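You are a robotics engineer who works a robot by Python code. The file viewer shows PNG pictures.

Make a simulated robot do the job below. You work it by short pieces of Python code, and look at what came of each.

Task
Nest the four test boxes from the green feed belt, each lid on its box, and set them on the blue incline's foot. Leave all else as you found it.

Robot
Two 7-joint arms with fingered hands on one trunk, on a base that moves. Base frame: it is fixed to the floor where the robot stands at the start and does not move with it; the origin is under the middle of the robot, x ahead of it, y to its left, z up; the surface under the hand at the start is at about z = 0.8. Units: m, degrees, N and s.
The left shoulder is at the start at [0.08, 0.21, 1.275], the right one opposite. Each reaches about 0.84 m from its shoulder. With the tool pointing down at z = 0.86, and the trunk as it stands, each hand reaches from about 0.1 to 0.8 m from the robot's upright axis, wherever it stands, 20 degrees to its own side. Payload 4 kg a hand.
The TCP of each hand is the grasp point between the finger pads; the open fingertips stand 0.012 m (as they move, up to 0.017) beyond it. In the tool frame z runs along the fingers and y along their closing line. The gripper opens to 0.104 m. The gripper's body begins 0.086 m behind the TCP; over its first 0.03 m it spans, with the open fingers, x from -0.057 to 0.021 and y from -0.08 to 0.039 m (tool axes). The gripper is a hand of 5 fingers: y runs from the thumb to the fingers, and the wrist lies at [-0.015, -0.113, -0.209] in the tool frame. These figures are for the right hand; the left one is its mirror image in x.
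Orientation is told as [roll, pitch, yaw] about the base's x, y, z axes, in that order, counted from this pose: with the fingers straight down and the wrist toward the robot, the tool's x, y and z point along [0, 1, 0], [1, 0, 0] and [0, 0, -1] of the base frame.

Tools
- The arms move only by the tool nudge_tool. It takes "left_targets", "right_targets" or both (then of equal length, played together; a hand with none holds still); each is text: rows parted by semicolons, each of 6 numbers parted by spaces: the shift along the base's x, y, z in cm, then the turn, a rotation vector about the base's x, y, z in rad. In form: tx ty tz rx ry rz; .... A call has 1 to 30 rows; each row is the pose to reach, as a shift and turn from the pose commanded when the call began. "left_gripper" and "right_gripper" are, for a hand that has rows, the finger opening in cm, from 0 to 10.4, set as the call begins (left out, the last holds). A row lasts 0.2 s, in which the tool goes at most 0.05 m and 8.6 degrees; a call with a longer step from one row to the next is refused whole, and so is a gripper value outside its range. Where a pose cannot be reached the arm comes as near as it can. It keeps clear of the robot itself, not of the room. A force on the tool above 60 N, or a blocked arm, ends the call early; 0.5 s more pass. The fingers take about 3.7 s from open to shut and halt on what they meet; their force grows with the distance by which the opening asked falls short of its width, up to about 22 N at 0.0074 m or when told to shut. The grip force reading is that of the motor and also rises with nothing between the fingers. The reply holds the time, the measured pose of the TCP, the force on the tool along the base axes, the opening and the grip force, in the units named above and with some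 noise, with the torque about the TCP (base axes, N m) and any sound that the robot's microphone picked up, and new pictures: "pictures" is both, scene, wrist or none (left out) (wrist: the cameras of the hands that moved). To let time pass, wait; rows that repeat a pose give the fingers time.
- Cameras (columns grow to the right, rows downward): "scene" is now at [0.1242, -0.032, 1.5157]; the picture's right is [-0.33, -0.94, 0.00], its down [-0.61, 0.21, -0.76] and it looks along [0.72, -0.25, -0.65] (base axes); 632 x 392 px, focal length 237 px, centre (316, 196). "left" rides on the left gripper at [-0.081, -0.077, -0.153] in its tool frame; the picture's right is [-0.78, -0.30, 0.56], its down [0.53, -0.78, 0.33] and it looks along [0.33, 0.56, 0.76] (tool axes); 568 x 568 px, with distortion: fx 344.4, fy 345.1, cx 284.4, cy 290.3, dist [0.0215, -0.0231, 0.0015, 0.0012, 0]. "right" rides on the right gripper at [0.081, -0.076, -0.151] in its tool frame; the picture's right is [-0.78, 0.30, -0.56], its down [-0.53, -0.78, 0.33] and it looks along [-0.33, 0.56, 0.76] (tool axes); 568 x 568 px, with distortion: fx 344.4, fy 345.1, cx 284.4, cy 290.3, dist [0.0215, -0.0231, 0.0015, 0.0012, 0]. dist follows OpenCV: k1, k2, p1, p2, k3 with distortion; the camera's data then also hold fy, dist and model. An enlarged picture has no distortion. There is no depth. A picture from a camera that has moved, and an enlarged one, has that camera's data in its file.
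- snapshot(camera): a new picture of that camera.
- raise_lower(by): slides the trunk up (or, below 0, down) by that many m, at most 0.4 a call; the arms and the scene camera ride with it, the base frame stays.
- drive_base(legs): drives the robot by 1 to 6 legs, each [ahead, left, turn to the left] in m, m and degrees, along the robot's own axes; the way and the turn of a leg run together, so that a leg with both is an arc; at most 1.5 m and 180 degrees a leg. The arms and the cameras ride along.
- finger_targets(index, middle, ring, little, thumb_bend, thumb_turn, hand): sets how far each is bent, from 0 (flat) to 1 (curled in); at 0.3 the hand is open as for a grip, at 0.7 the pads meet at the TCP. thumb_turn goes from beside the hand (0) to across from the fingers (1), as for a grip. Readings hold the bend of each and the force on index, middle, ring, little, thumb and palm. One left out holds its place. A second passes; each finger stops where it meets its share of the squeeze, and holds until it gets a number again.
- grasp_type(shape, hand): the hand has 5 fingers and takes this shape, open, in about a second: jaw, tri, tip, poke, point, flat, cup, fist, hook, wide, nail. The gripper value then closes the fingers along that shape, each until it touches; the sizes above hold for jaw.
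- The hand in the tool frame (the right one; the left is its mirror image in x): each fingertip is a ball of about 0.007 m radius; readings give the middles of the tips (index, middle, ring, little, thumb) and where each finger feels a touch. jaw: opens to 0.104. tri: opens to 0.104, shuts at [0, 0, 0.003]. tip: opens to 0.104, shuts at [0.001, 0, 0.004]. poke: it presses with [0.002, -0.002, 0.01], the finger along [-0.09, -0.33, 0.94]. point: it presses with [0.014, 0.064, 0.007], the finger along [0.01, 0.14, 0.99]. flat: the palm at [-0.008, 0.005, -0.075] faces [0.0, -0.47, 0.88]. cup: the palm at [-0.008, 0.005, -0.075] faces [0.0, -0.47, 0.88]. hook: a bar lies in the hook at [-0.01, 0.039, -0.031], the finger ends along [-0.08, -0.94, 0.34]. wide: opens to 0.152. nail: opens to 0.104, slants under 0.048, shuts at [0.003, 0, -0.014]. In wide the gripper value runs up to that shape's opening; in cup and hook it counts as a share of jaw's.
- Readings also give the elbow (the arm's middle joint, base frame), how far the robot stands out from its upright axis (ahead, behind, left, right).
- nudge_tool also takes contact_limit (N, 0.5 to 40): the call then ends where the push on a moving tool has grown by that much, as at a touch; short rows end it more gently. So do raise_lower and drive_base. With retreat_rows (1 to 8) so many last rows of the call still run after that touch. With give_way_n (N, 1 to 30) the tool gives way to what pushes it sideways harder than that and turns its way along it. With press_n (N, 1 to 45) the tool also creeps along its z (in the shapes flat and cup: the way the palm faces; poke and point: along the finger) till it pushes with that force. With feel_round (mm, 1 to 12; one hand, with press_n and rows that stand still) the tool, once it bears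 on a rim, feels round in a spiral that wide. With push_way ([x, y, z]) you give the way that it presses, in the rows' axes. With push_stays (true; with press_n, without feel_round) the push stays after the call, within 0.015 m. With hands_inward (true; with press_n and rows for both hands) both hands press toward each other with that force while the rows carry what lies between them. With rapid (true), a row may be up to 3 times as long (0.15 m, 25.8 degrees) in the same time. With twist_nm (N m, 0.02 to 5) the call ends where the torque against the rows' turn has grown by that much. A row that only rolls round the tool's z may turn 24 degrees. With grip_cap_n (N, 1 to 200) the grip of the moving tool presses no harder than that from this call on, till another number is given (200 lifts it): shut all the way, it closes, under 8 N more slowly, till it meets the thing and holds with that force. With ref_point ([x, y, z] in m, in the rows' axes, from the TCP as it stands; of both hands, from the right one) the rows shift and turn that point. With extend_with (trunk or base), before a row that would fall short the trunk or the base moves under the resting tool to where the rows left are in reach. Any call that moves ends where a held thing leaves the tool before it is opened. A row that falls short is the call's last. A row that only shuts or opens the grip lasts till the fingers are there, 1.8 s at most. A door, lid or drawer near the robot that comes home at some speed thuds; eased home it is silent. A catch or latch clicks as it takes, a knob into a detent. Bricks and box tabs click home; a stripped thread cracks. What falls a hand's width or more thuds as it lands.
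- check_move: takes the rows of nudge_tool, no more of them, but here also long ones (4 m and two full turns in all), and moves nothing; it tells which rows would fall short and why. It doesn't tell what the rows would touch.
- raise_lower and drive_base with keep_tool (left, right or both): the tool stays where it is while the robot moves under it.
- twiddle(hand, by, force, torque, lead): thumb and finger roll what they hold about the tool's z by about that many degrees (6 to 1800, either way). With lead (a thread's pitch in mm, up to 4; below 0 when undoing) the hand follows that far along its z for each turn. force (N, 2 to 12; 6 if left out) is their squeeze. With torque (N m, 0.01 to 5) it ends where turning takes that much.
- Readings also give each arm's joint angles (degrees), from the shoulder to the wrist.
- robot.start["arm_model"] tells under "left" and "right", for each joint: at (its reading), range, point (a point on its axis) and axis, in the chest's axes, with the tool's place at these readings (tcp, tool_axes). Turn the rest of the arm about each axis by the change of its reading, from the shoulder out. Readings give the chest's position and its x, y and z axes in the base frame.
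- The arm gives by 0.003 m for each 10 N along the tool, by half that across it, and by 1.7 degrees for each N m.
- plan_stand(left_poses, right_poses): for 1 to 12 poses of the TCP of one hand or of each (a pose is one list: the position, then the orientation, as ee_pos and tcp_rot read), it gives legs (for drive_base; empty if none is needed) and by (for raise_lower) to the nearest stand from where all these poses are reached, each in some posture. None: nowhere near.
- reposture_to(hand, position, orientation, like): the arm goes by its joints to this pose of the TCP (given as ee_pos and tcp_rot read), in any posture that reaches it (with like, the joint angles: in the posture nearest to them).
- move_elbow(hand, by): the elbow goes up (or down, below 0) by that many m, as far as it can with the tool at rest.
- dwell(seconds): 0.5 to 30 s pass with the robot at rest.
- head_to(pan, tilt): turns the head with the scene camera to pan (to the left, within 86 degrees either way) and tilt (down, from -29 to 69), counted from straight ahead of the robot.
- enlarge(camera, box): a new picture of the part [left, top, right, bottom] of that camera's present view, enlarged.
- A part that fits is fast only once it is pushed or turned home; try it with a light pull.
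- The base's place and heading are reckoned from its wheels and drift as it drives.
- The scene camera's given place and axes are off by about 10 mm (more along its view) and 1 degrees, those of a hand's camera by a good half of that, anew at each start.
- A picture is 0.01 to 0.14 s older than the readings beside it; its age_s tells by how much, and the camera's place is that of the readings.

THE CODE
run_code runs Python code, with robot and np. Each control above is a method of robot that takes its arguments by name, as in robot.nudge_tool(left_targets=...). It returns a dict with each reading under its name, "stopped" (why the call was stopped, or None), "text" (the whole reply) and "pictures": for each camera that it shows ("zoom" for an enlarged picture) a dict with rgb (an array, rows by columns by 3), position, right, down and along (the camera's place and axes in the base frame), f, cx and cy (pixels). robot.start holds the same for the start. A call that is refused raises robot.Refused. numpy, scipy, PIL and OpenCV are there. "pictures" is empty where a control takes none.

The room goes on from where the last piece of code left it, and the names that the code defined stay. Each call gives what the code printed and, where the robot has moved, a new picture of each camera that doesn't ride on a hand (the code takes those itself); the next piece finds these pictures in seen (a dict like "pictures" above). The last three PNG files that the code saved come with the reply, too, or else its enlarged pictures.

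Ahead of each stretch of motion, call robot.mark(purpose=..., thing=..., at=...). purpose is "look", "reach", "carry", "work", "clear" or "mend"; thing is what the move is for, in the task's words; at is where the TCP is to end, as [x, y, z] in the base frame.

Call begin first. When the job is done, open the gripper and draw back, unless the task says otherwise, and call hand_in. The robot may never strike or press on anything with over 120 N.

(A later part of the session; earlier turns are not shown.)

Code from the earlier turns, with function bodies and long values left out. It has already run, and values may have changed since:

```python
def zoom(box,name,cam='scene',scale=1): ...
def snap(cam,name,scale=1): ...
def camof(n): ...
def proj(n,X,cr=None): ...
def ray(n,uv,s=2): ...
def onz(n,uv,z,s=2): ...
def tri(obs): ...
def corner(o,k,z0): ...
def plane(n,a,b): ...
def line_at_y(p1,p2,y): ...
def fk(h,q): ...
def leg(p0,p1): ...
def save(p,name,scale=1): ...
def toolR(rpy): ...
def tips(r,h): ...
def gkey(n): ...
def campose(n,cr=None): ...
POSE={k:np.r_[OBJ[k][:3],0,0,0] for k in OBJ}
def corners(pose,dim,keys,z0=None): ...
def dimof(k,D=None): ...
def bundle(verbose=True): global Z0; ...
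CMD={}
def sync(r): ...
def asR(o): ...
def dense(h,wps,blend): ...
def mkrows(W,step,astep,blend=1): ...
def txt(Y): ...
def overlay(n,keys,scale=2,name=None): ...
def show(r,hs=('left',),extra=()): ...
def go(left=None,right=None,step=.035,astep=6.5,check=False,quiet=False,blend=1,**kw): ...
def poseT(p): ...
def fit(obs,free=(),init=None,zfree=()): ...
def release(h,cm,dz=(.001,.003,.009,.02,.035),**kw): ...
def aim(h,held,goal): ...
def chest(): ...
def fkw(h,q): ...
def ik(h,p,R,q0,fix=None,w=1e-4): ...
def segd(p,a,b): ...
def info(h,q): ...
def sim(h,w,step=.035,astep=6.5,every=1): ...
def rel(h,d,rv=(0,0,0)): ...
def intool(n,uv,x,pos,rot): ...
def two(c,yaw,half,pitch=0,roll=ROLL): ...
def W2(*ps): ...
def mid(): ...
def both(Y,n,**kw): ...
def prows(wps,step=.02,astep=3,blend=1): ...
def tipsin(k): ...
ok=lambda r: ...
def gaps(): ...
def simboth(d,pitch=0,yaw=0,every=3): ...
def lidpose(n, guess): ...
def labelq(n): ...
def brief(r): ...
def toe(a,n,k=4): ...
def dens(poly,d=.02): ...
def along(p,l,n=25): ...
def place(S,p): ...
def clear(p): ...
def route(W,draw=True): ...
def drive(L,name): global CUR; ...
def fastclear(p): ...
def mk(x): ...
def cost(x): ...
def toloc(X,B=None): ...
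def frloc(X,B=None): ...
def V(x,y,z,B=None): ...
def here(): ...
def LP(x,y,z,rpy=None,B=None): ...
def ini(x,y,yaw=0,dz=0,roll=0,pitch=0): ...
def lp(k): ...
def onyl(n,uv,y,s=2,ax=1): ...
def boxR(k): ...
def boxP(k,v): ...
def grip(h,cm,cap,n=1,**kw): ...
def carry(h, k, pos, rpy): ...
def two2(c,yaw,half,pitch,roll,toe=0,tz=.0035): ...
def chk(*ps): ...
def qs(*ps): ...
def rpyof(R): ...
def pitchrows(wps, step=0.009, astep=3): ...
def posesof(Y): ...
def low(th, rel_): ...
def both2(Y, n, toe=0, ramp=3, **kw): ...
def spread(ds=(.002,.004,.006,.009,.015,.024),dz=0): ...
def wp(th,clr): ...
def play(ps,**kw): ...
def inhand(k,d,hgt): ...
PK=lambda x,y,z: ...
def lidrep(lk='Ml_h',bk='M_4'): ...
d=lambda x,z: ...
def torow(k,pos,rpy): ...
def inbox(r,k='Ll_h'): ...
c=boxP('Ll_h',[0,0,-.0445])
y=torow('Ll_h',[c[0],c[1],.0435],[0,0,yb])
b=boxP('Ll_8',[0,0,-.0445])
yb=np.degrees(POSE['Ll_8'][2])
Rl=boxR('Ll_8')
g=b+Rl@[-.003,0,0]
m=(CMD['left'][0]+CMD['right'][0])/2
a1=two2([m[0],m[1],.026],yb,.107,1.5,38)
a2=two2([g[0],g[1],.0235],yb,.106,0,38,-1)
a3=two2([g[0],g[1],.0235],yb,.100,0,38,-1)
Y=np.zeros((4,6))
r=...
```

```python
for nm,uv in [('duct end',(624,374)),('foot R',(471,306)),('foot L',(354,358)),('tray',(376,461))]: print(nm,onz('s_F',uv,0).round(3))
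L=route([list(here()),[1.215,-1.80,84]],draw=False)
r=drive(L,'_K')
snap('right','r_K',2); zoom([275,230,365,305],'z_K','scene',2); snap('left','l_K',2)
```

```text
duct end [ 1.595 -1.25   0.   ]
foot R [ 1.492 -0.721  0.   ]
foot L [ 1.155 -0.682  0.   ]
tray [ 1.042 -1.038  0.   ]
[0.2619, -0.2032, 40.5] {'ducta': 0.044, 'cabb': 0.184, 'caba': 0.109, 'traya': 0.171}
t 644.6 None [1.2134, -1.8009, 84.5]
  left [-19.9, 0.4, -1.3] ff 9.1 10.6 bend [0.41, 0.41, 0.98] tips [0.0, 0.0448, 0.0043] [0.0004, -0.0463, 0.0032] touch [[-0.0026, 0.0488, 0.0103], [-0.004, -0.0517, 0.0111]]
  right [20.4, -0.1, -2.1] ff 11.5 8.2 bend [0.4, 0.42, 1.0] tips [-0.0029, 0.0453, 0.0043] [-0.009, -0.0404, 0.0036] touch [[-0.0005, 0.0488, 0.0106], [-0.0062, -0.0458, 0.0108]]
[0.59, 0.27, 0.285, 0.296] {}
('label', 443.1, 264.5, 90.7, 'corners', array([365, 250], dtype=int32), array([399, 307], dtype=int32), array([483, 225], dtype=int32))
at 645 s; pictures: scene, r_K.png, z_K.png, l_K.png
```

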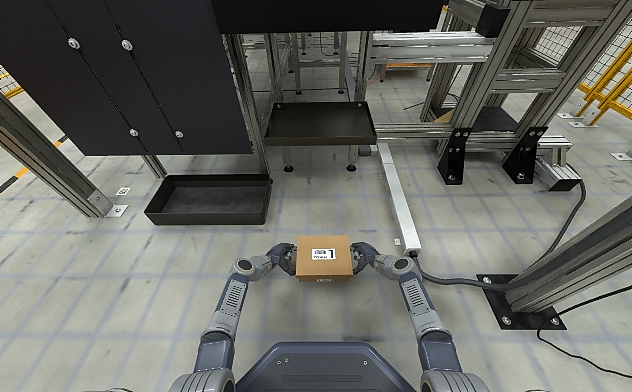

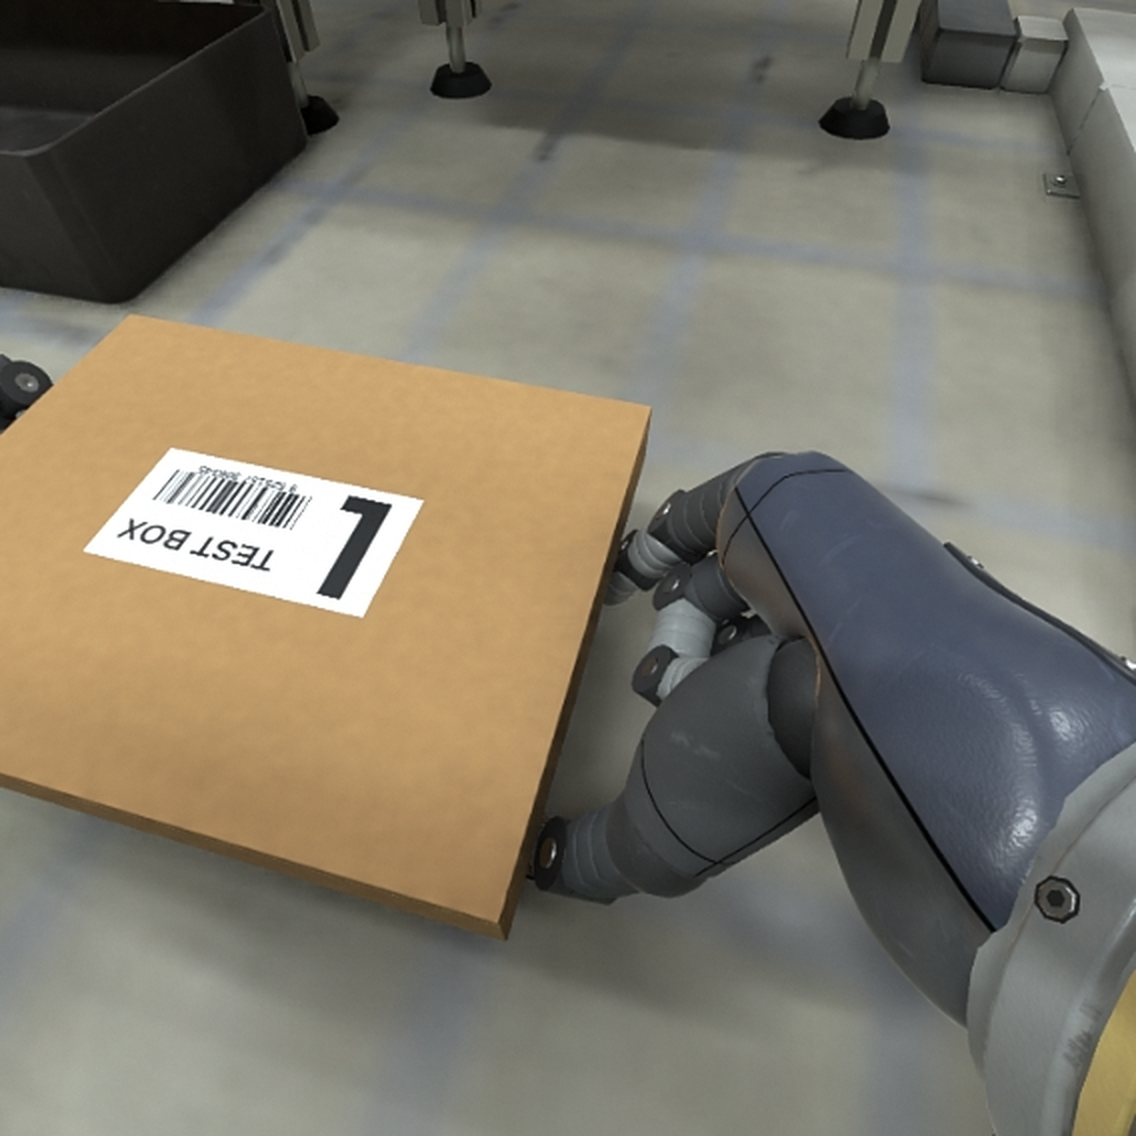

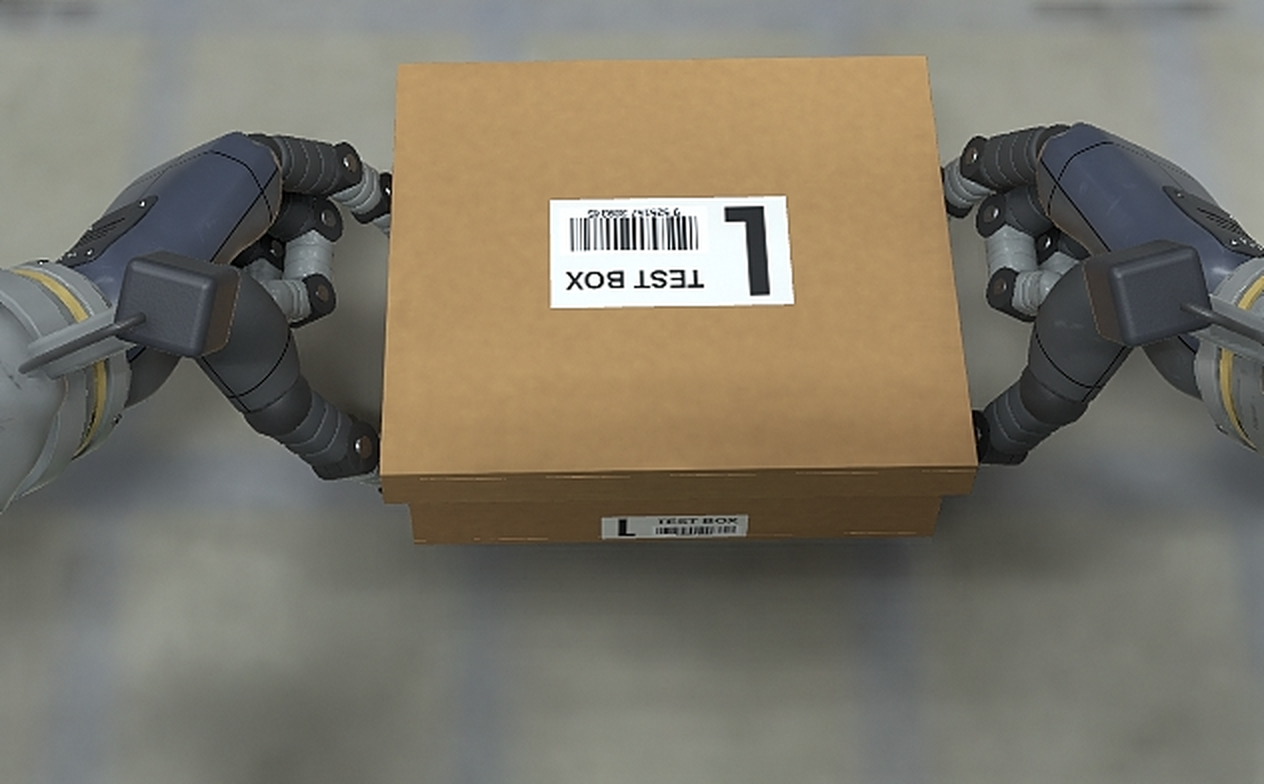

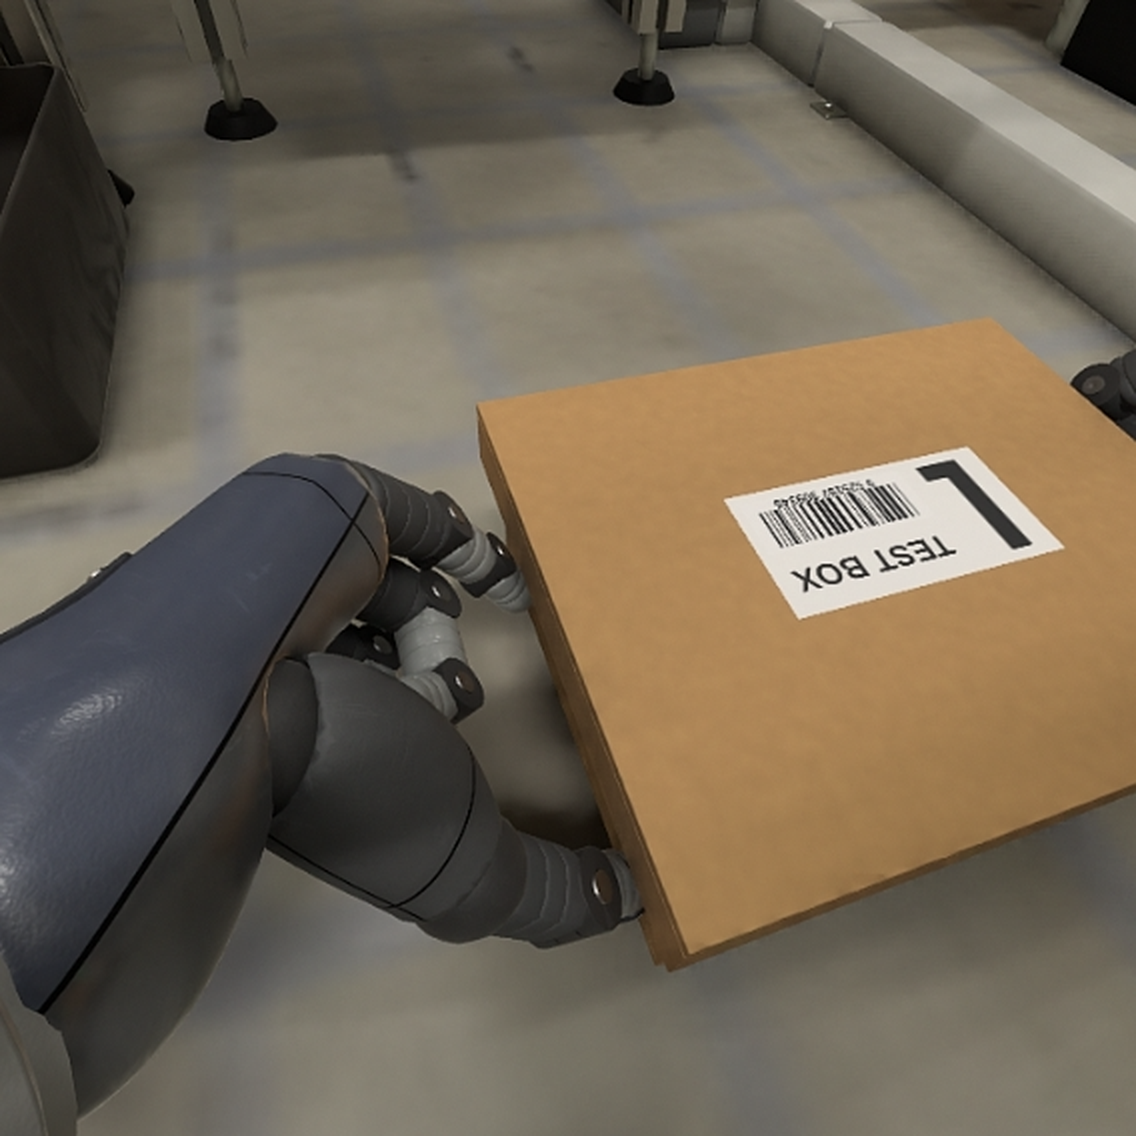

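```python
fit({'Ll_h':{'l_K':{'tFL':(477,403),'tFR':(992,318),'tNL':(692,954),'bNL':(669,971)},'r_K':{'tFL':(130,314),'tFR':(651,407),'tNR':(500,922),'bNR':(508,940)},'z_K':{'tFL':(398,64),'tFR':(926,56),'tNL':(379,474),'tNR':(977,465),'bNL':(384,504),'bNR':(973,494)}}},free=['Ll_h'],init={'Ll_h':ini(.53,-.01,1,.078)})
inbox(r)
snap('scene','s_L',2); zoom([170,0,470,190],'z_L','scene',2)
```

```text
[('Ll_h', 'l_K', 1.2), ('Ll_h', 'r_K', 0.7), ('Ll_h', 'z_K', 2.8)]
Ll_h [ 1.2719 -1.2638  0.076 ] rpy [ 1.14  0.31 85.94] sd [0.0007 0.0006 0.0007] [0.14 0.26 0.08]
bottom [ 0.5399 -0.0059  0.0315]
left tcp [-0.0074  0.0956  0.0279] tips [array([0.0374, 0.0926, 0.0248]), array([-0.0537,  0.0943,  0.0249])] touch [array([0.0414, 0.0868, 0.0218]), array([-0.0591,  0.0859,  0.0215])]
right tcp [-0.0101 -0.0899  0.0299] tips [array([ 0.0351, -0.0916,  0.0248]), array([-0.0507, -0.0933,  0.0216])] touch [array([ 0.0389, -0.0861,  0.0212]), array([-0.0558, -0.0865,  0.0174])]
at 645 s; pictures: s_L.png, z_L.png
```

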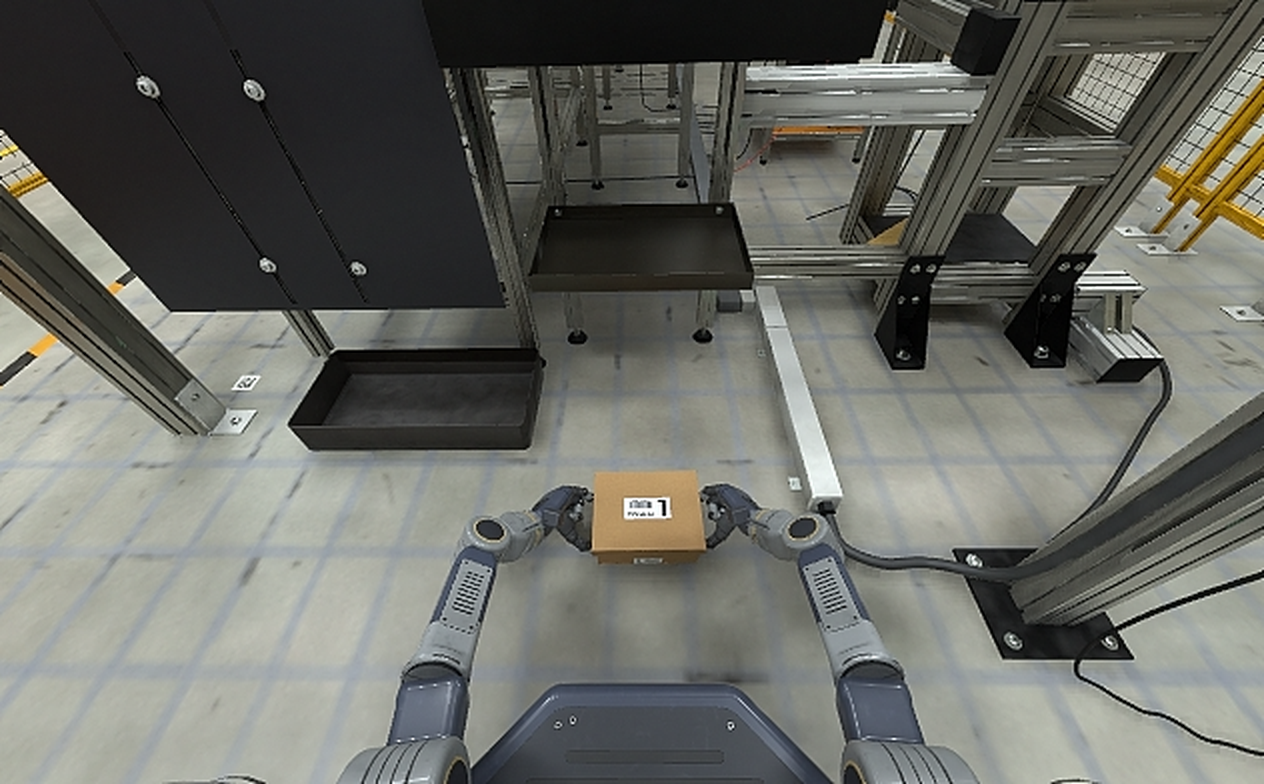

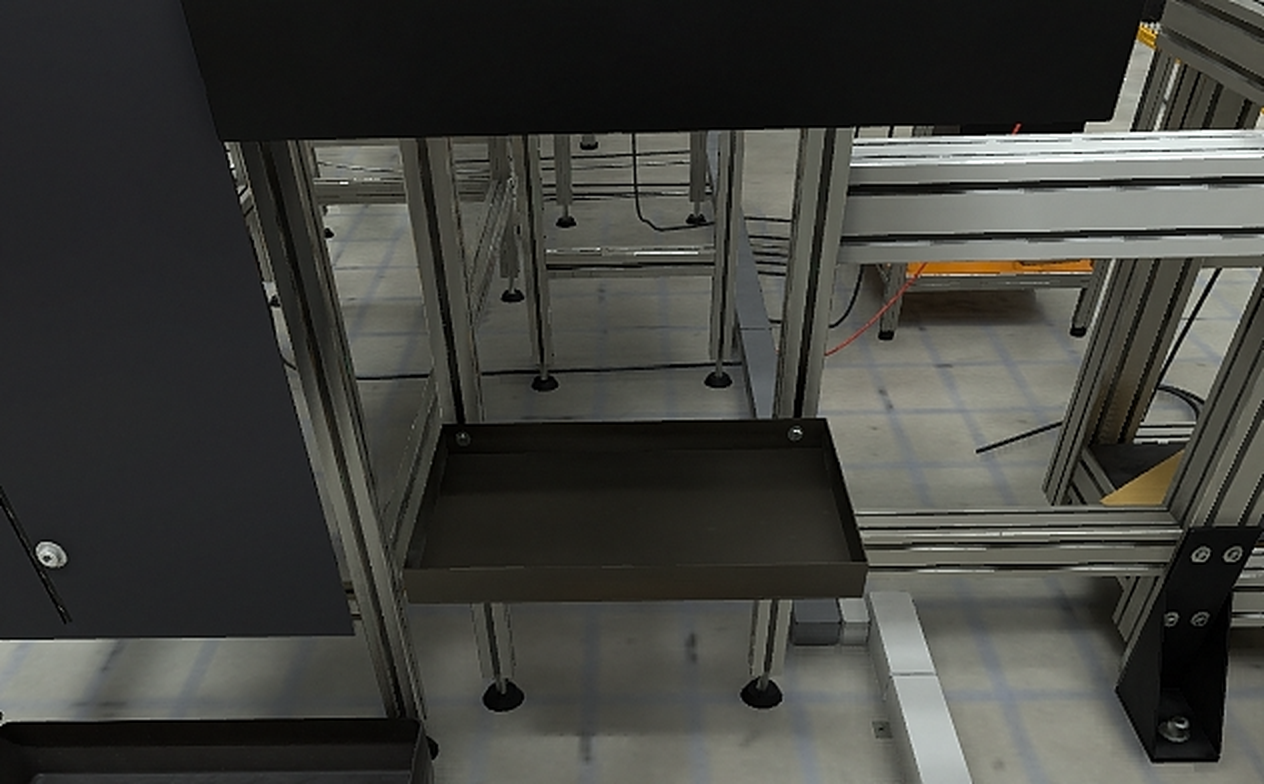

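```python
for nm,a,b_ in [('plate BL',(441,68),(125,81)),('plate BR',(870,57),(503,17)),('guard BR',(504,307),(288,325)),('tray NL',(531,291),(308,298)),('tray NR',(753,288),(498,227))]:
    X,e=tri([('s_L',a,2),('s_F',b_,2)]); print(nm,toloc(X,here()).round(3),e)
    assert toloc(X,here())[0]>.68
print('post',toloc(onz('s_L',(1010,592),0),here()),'duct end',toloc(onz('s_L',(808,512),0),here()),'cable',toloc(onz('s_L',(845,555),0),here()))
r=robot.raise_lower(by=.16); sync(r); brief(r); print(r['chest position'])
snap('left','l_M',1); print(labelq('l_M'))
```

```text
plate BL [0.755 0.223 0.704] [array([0.2, 0.5]), array([-0.4, -0.5])]
plate BR [ 0.751 -0.253  0.705] [array([0.2, 1.6]), array([-0.6, -1.1])]
guard BR [0.779 0.233 0.351] [array([0.9, 1.5]), array([-1.7, -1.1])]
tray NL [0.793 0.185 0.375] [array([0.6, 1.1]), array([-1.2, -0.8])]
tray NR [ 0.836 -0.199  0.345] [array([0.5, 0.7]), array([-0.6, -0.4])]
post [ 0.4324 -0.6282  0.    ] duct end [ 0.5847 -0.3209  0.    ] cable [ 0.4982 -0.367  -0.    ]
t 647.2 None [1.2134, -1.8009, 84.5]
  left [-18.7, 0.4, -1.4] ff 9.7 9.9 bend [0.41, 0.41, 0.99] tips [0.0, 0.0448, 0.0043] [0.0004, -0.0463, 0.0032] touch [[-0.0024, 0.0488, 0.0116], [-0.0035, -0.0513, 0.0108]]
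  right [20.1, -0.6, -1.2] ff 11.3 8.2 bend [0.4, 0.41, 1.0] tips [-0.0029, 0.0453, 0.0043] [-0.009, -0.0404, 0.0036] touch [[-0.0014, 0.0486, 0.0104], [-0.0069, -0.045, 0.011]]
[1.2139, -1.7982, 0.786]
('label', 443.0, 264.6, 91.8, 'corners', array([239, 201], dtype=int32), array([337, 421], dtype=int32), array([496, 158], dtype=int32))
at 647 s; pictures: scene, l_M.png
```

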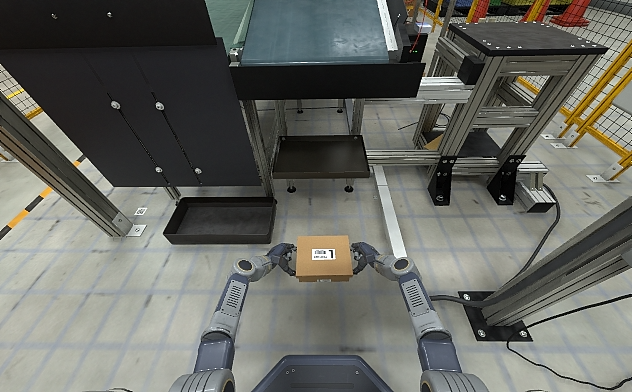

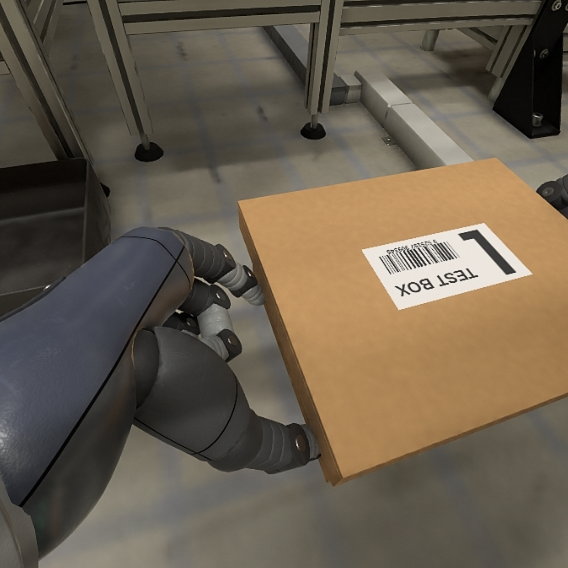

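```python
snap('scene','s_M',2); zoom([190,0,450,130],'z_M','scene',2)
```

```text
at 647 s; pictures: s_M.png, z_M.png
```

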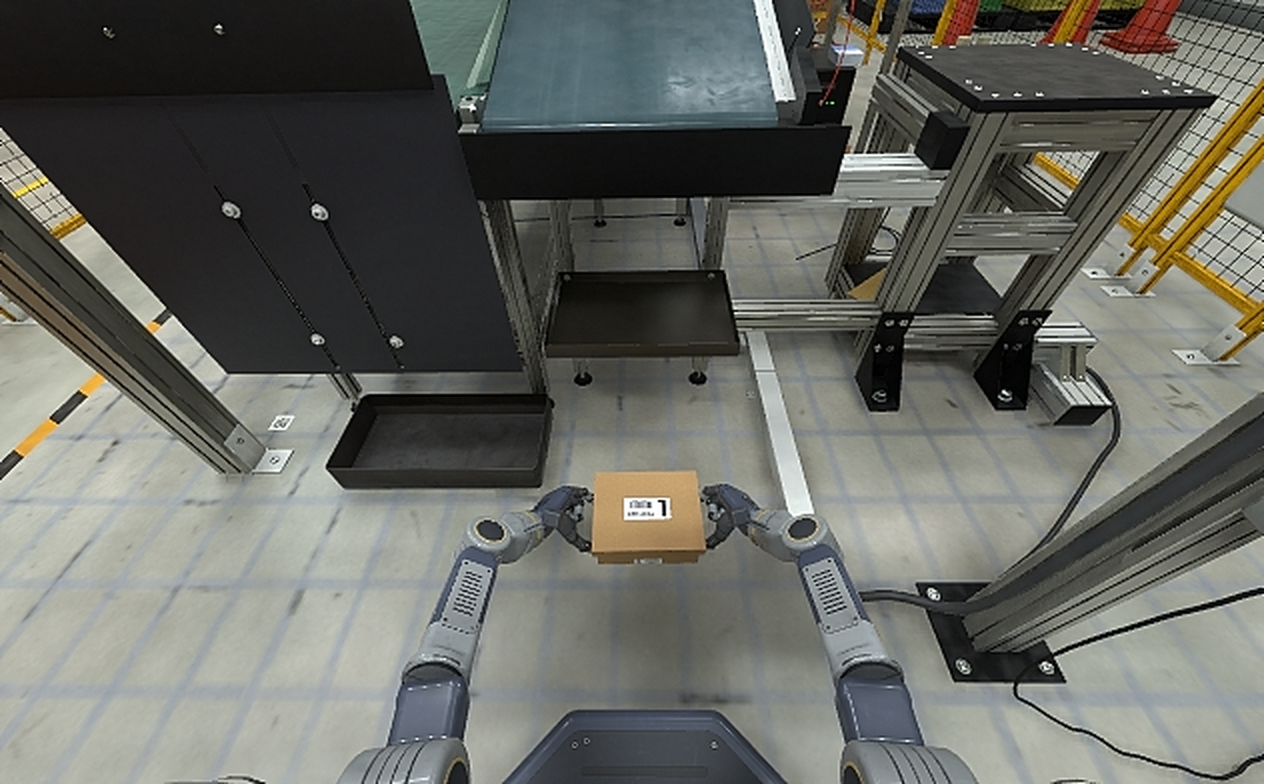

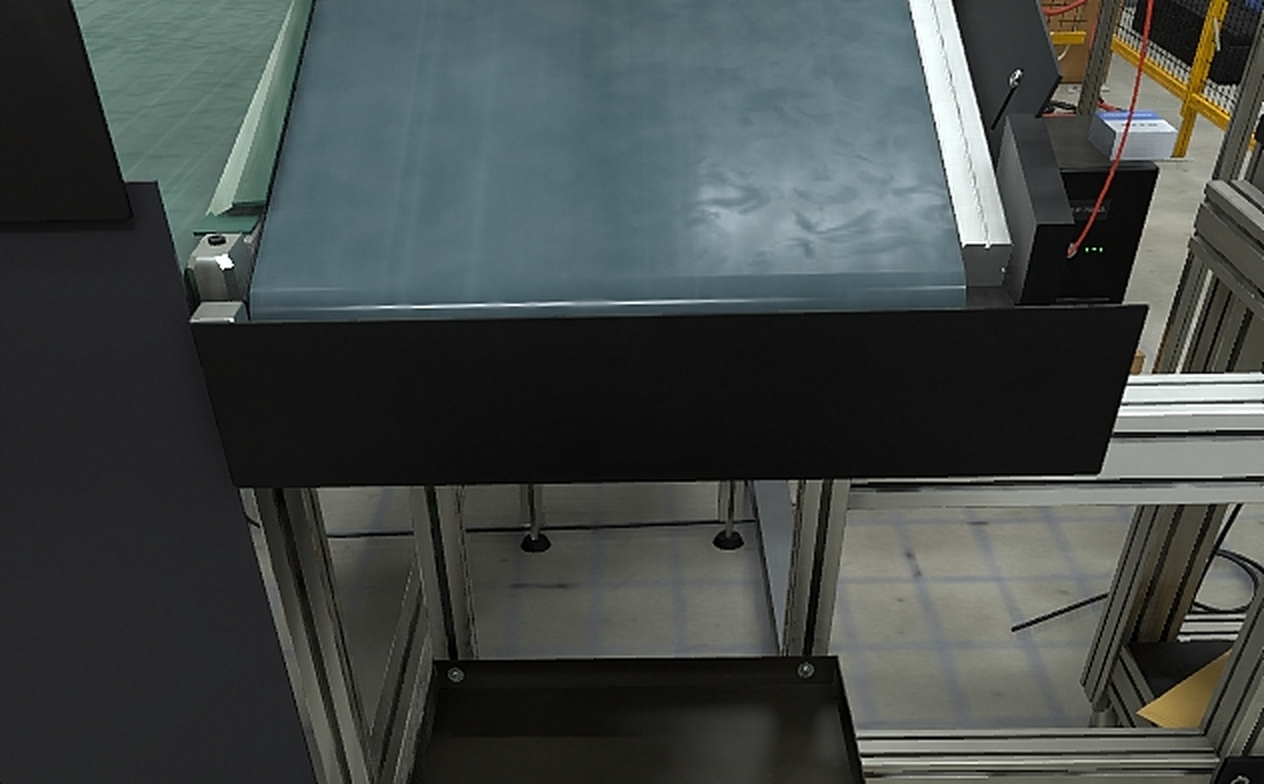

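```python
Y=pitchrows([[.045,0,.085,-14]],.008,1.3)
ps=posesof(Y); print(len(Y),chk(*ps)); qs(ps[len(ps)//2],ps[-1])
r=both2(Y,20)
snap('left','l_N',2); snap('right','r_N',2)
```

```text
15 ['every row is in reach']
left [ -6.  14.  13.  57.  58. -38. -33.] 0.0 elbow [0.13 0.2  0.49] wrist [0.42 0.23 0.41] 0.117
left [ -7.  14.  13.  61.  61. -37. -36.] 0.0 elbow [0.13 0.2  0.49] wrist [0.42 0.23 0.43] 0.117
right [  6.  14.  -2.  56.  61. -37. -32.] 0.0 elbow [ 0.13 -0.22  0.49] wrist [ 0.42 -0.23  0.41] 0.117
right [  6.  14.  -2.  60.  64. -36. -35.] 0.0 elbow [ 0.13 -0.22  0.49] wrist [ 0.43 -0.23  0.43] 0.117
t 650.7 None [1.2134, -1.8009, 84.5]
  left [-19.6, -0.1, -2.6] ff 9.2 10.8 bend [0.41, 0.42, 0.99] tips [-0.0002, 0.0448, 0.0038] [0.0001, -0.0448, 0.0026] touch [[-0.003, 0.0473, 0.0109], [-0.0039, -0.0506, 0.0108]]
  right [21.0, 0.9, -1.2] ff 11.8 8.2 bend [0.4, 0.41, 1.0] tips [-0.0029, 0.0453, 0.0043] [-0.0107, -0.0411, 0.0028] touch [[-0.0006, 0.0484, 0.0103], [-0.0073, -0.0461, 0.0109]]
 mid [ 0.5765 -0.0038  0.3053] [-37.7, -13.8, 86.0] [37.3, -14.2, 83.3] [-7.0, 13.5, 12.5, 61.4, 60.6, -36.0, -35.6] [5.2, 13.4, -1.6, 61.6, 63.2, -35.2, -34.7] {}
at 651 s; pictures: scene, l_N.png, r_N.png
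```

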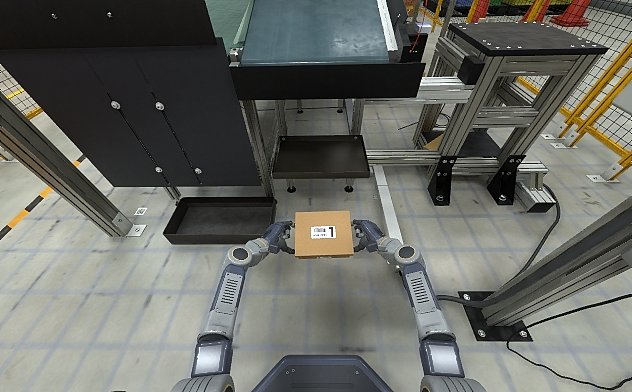

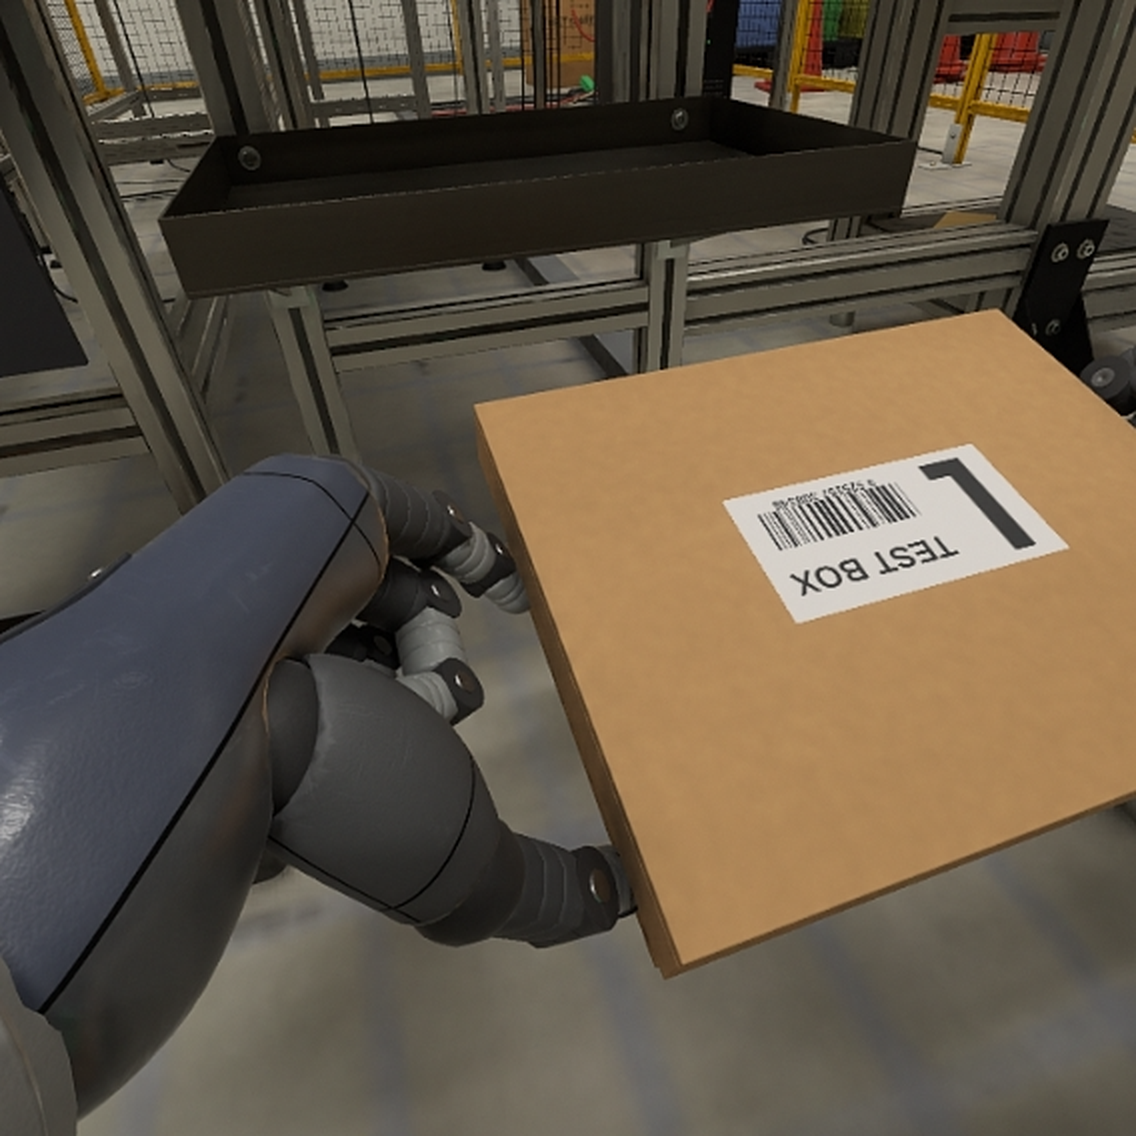

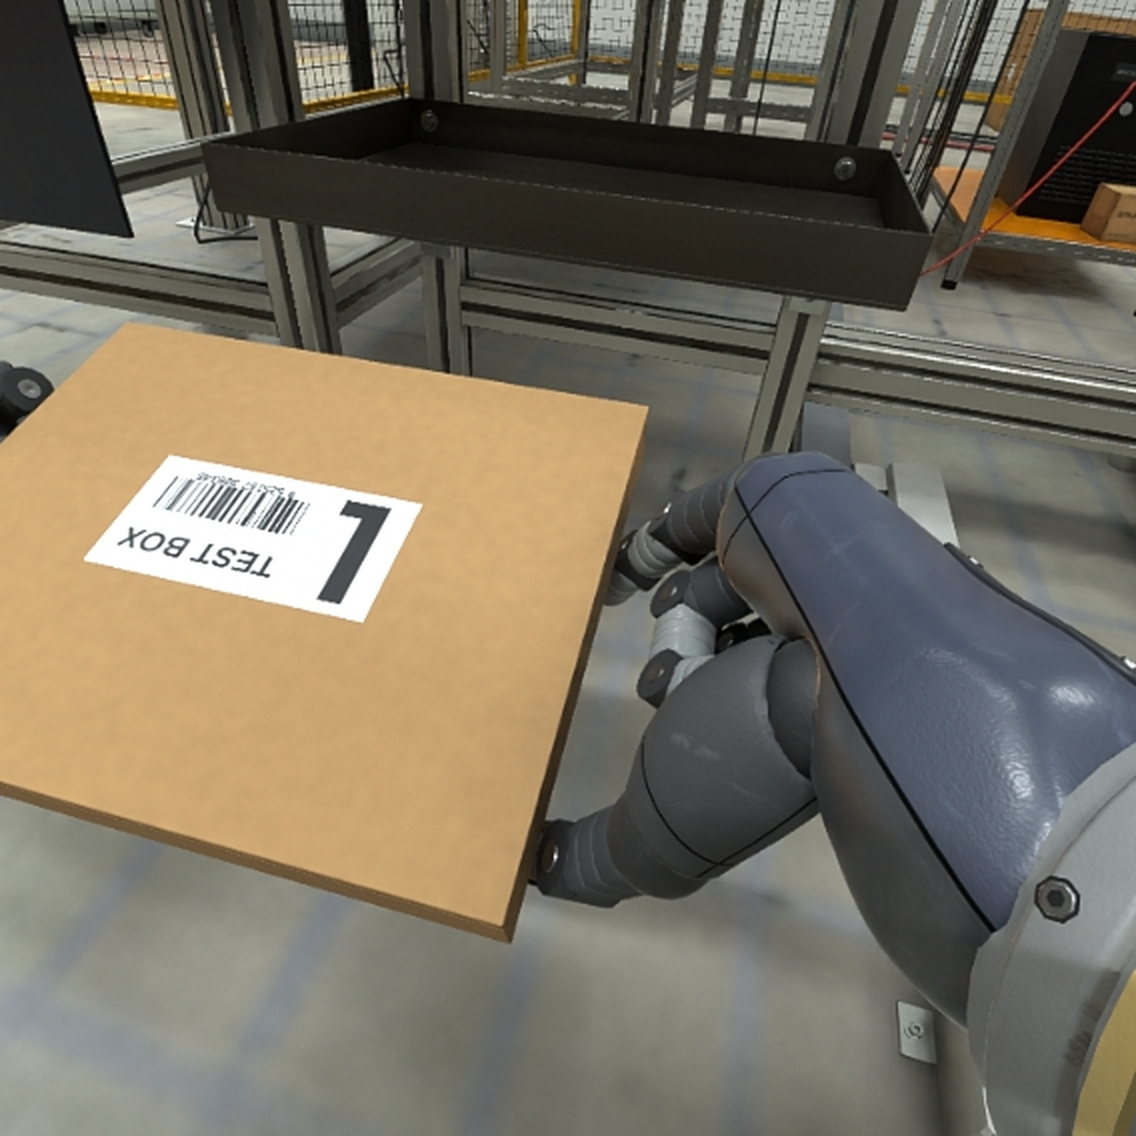

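```python
r=robot.raise_lower(by=.32); sync(r); brief(r); print(r['chest position'],r['stands out'])
assert ok(r) and not r['stopped'] and np.linalg.norm(r['left_ft_force'])>14
snap('scene','s_O',2); zoom([190,20,450,190],'z_O','scene',2)
r=robot.raise_lower(by=.30); sync(r); brief(r); print(r['chest position'],r['left_ee_pos'])
if np.linalg.norm(r['left_ft_force'])<14: r=both2(np.zeros((2,6)),20)
snap('scene','s_P',2); zoom([210,70,430,230],'z_P','scene',2)
```

```text
t 655.1 None [1.2134, -1.8009, 84.5]
  left [-19.4, 0.5, -1.1] ff 9.8 10.0 bend [0.41, 0.41, 0.99] tips [-0.0002, 0.0448, 0.0038] [0.0001, -0.0448, 0.0026] touch [[-0.0033, 0.048, 0.0107], [-0.0035, -0.0493, 0.0105]]
  right [19.9, -0.3, -1.7] ff 12.0 7.9 bend [0.4, 0.41, 1.0] tips [-0.0029, 0.0453, 0.0043] [-0.0107, -0.0411, 0.0028] touch [[-0.0012, 0.0495, 0.0098], [-0.0069, -0.0464, 0.0108]]
[1.2143, -1.7987, 1.1071] [0.631, 0.27, 0.282, 0.293]
t 659.3 None [1.2134, -1.8009, 84.5]
  left [-20.1, 0.6, -1.6] ff 9.4 10.2 bend [0.41, 0.41, 0.99] tips [-0.0001, 0.0443, 0.0037] [-0.0002, -0.0455, 0.0025] touch [[-0.0022, 0.0489, 0.0107], [-0.0042, -0.0509, 0.0109]]
  right [19.7, 0.8, -1.9] ff 11.2 8.4 bend [0.4, 0.41, 1.0] tips [-0.0029, 0.0453, 0.0043] [-0.0107, -0.0411, 0.0028] touch [[-0.001, 0.0488, 0.009], [-0.0076, -0.0465, 0.0116]]
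[1.2143, -1.7977, 1.4068] [1.1807, -1.218, 0.925]
at 659 s; pictures: scene, z_O.png, s_P.png, z_P.png
```

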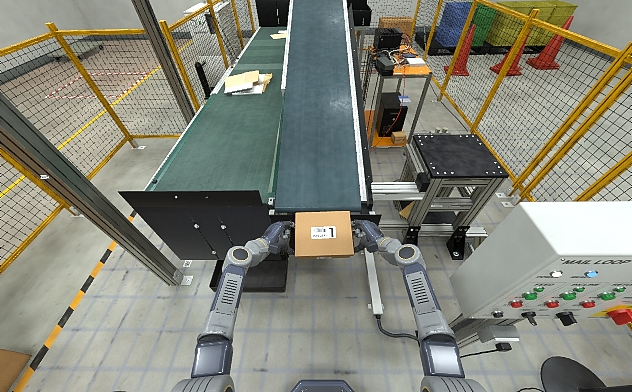

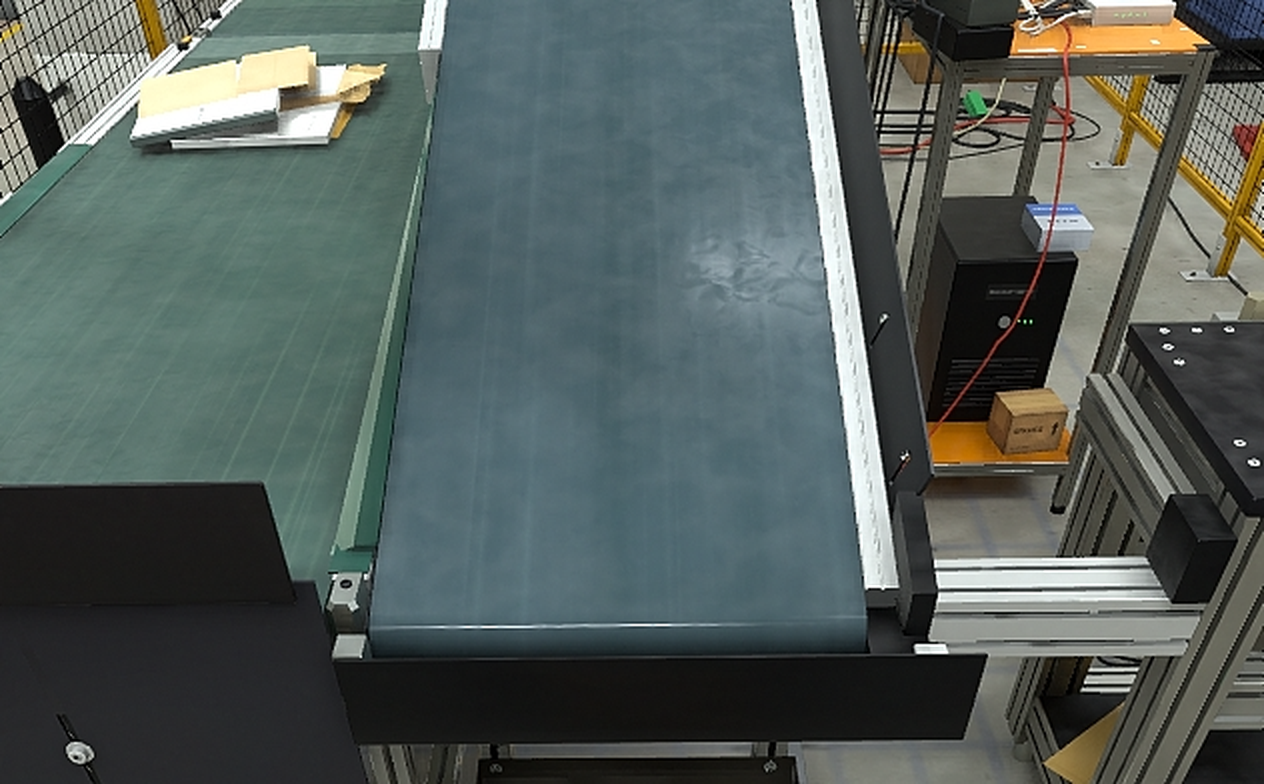

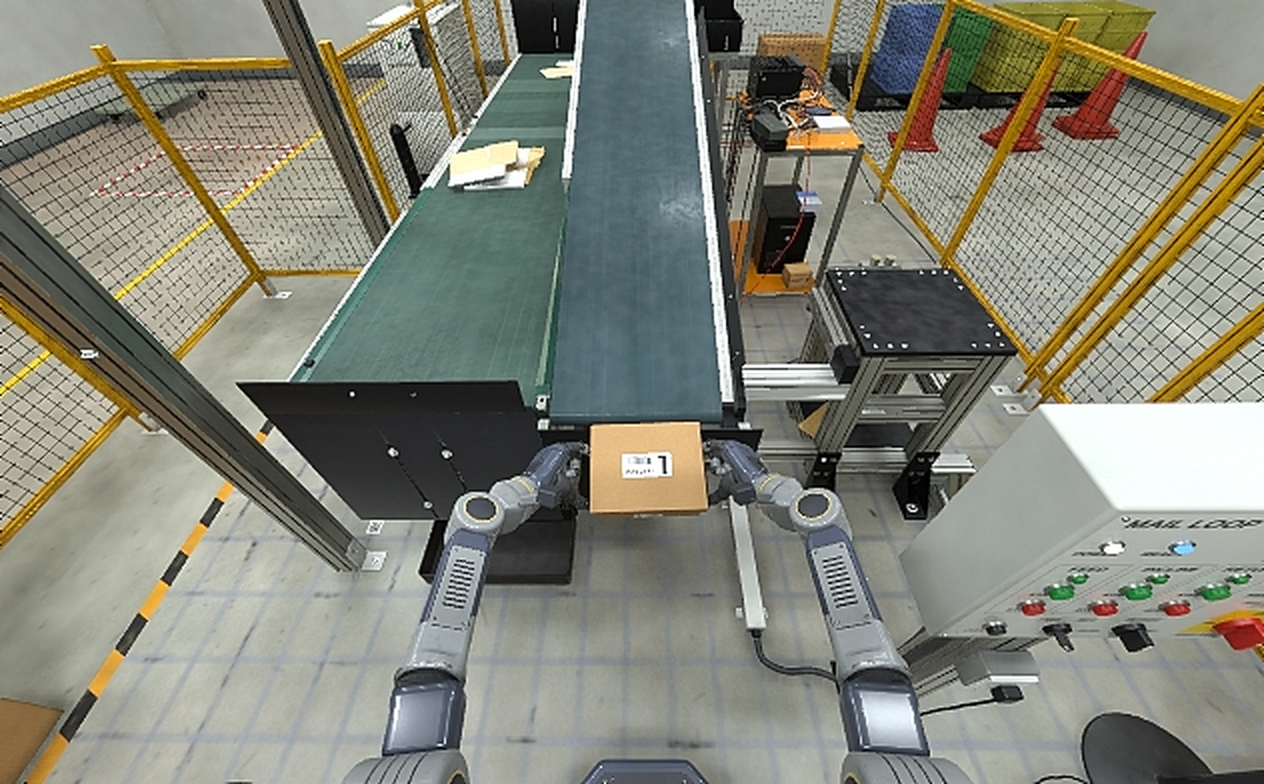

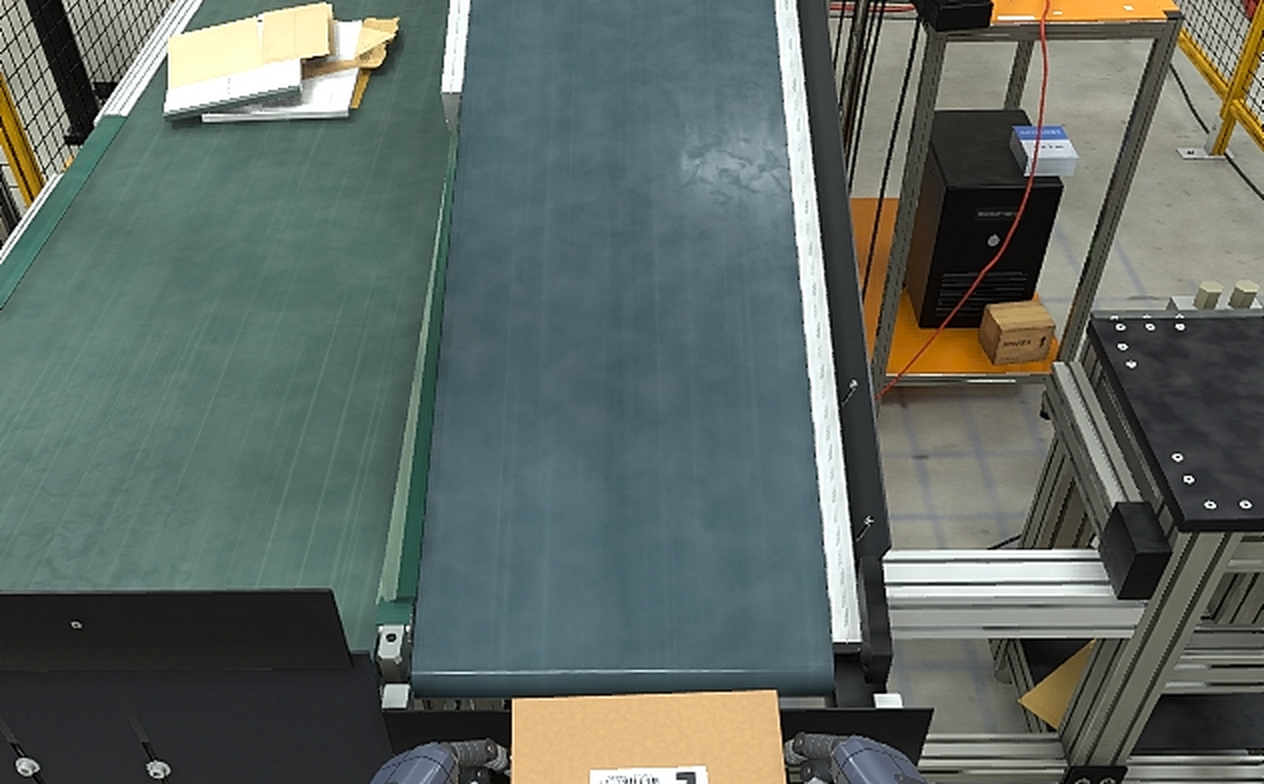

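```python
T={}
for nm,o in {'plate TL':[(191,322),(332,658),(383,711)],'plate TR':[(1148,305),(988,654),(934,708)],'rail L':[(962,245),(866,589),(834,642)],'rail R':[(1011,245),(897,589),(861,642)],'guard top':[None,(264,483),(331,589)],'guard knee':[(133,221),(296,602),(353,667)],'guard low':[(158,182),(314,581),(369,652)],'bolt L':[(217,240),(346,584),(391,637)],'bolt R2':[None,(884,317),(853,383)],'bolt R1':[(1017,77),(906,456),(869,520)],'lrail a':[None,(419,49),(442,92)],'lrail b':[None,(440,49),(461,92)],'green a':[(208,212),(336,547),(380,597)],'green b':[(233,202),(357,541),(398,593)],'motor':[(1074,224),(937,594),(891,654)]}.items():
    X,e=tri([(n,uv,2) for n,uv in zip(('z_M','z_O','z_P'),o) if uv]); T[nm]=toloc(X,here()); print(nm,T[nm].round(4),np.abs(e).max())
E={'L':{'z_M':[(252,290),(315,0)],'z_O':[(370,620),(447,0)],'z_P':[(412,665),(472,0)]},'R':{'z_M':[(962,245),(909,0)],'z_O':[(865,590),(791,0)],'z_P':[(832,642),(775,0)]}}
N=[]
for s in E.values():
    for n,(a,b_) in s.items(): v=np.cross(ray(n,a)[1],ray(n,b_)[1]); N.append(v/np.linalg.norm(v))
dv=np.linalg.svd(np.array(N))[2][-1]; dv*=np.sign(dv[1]); print('slope',np.degrees(np.arcsin(dv[2])),'heading',np.degrees(np.arctan2(dv[1],dv[0])))
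from PIL import Image
Image.open('s_O.png').save('s_O2.png')
snap('left','l_P',2); snap('right','r_P',2)
```

```text
plate TL [0.7882 0.2334 0.7877] 1.2
plate TR [ 0.7875 -0.2713  0.7866] 0.3
rail L [ 0.8611 -0.1878  0.7951] 1.2
rail R [ 0.861  -0.2138  0.7947] 1.5
guard top [0.8075 0.2557 0.9286] 0.5
guard knee [0.8046 0.2554 0.8302] 0.3
guard low [0.8086 0.2387 0.8461] 0.5
bolt L [0.8632 0.2329 0.8047] 0.4
bolt R2 [ 1.13   -0.2286  0.8976] 0.3
bolt R1 [ 0.9694 -0.2291  0.8514] 1.0
lrail a [1.5977 0.2372 1.0073] 0.1
lrail b [1.5978 0.2134 1.0068] 0.1
green a [0.9156 0.2508 0.8052] 0.5
green b [0.916  0.233  0.8101] 3.0
motor [ 0.8293 -0.2355  0.813 ] 2.0
slope 16.244298973995686 heading 84.45675937084565
at 659 s; pictures: s_O2.png, l_P.png, r_P.png
```

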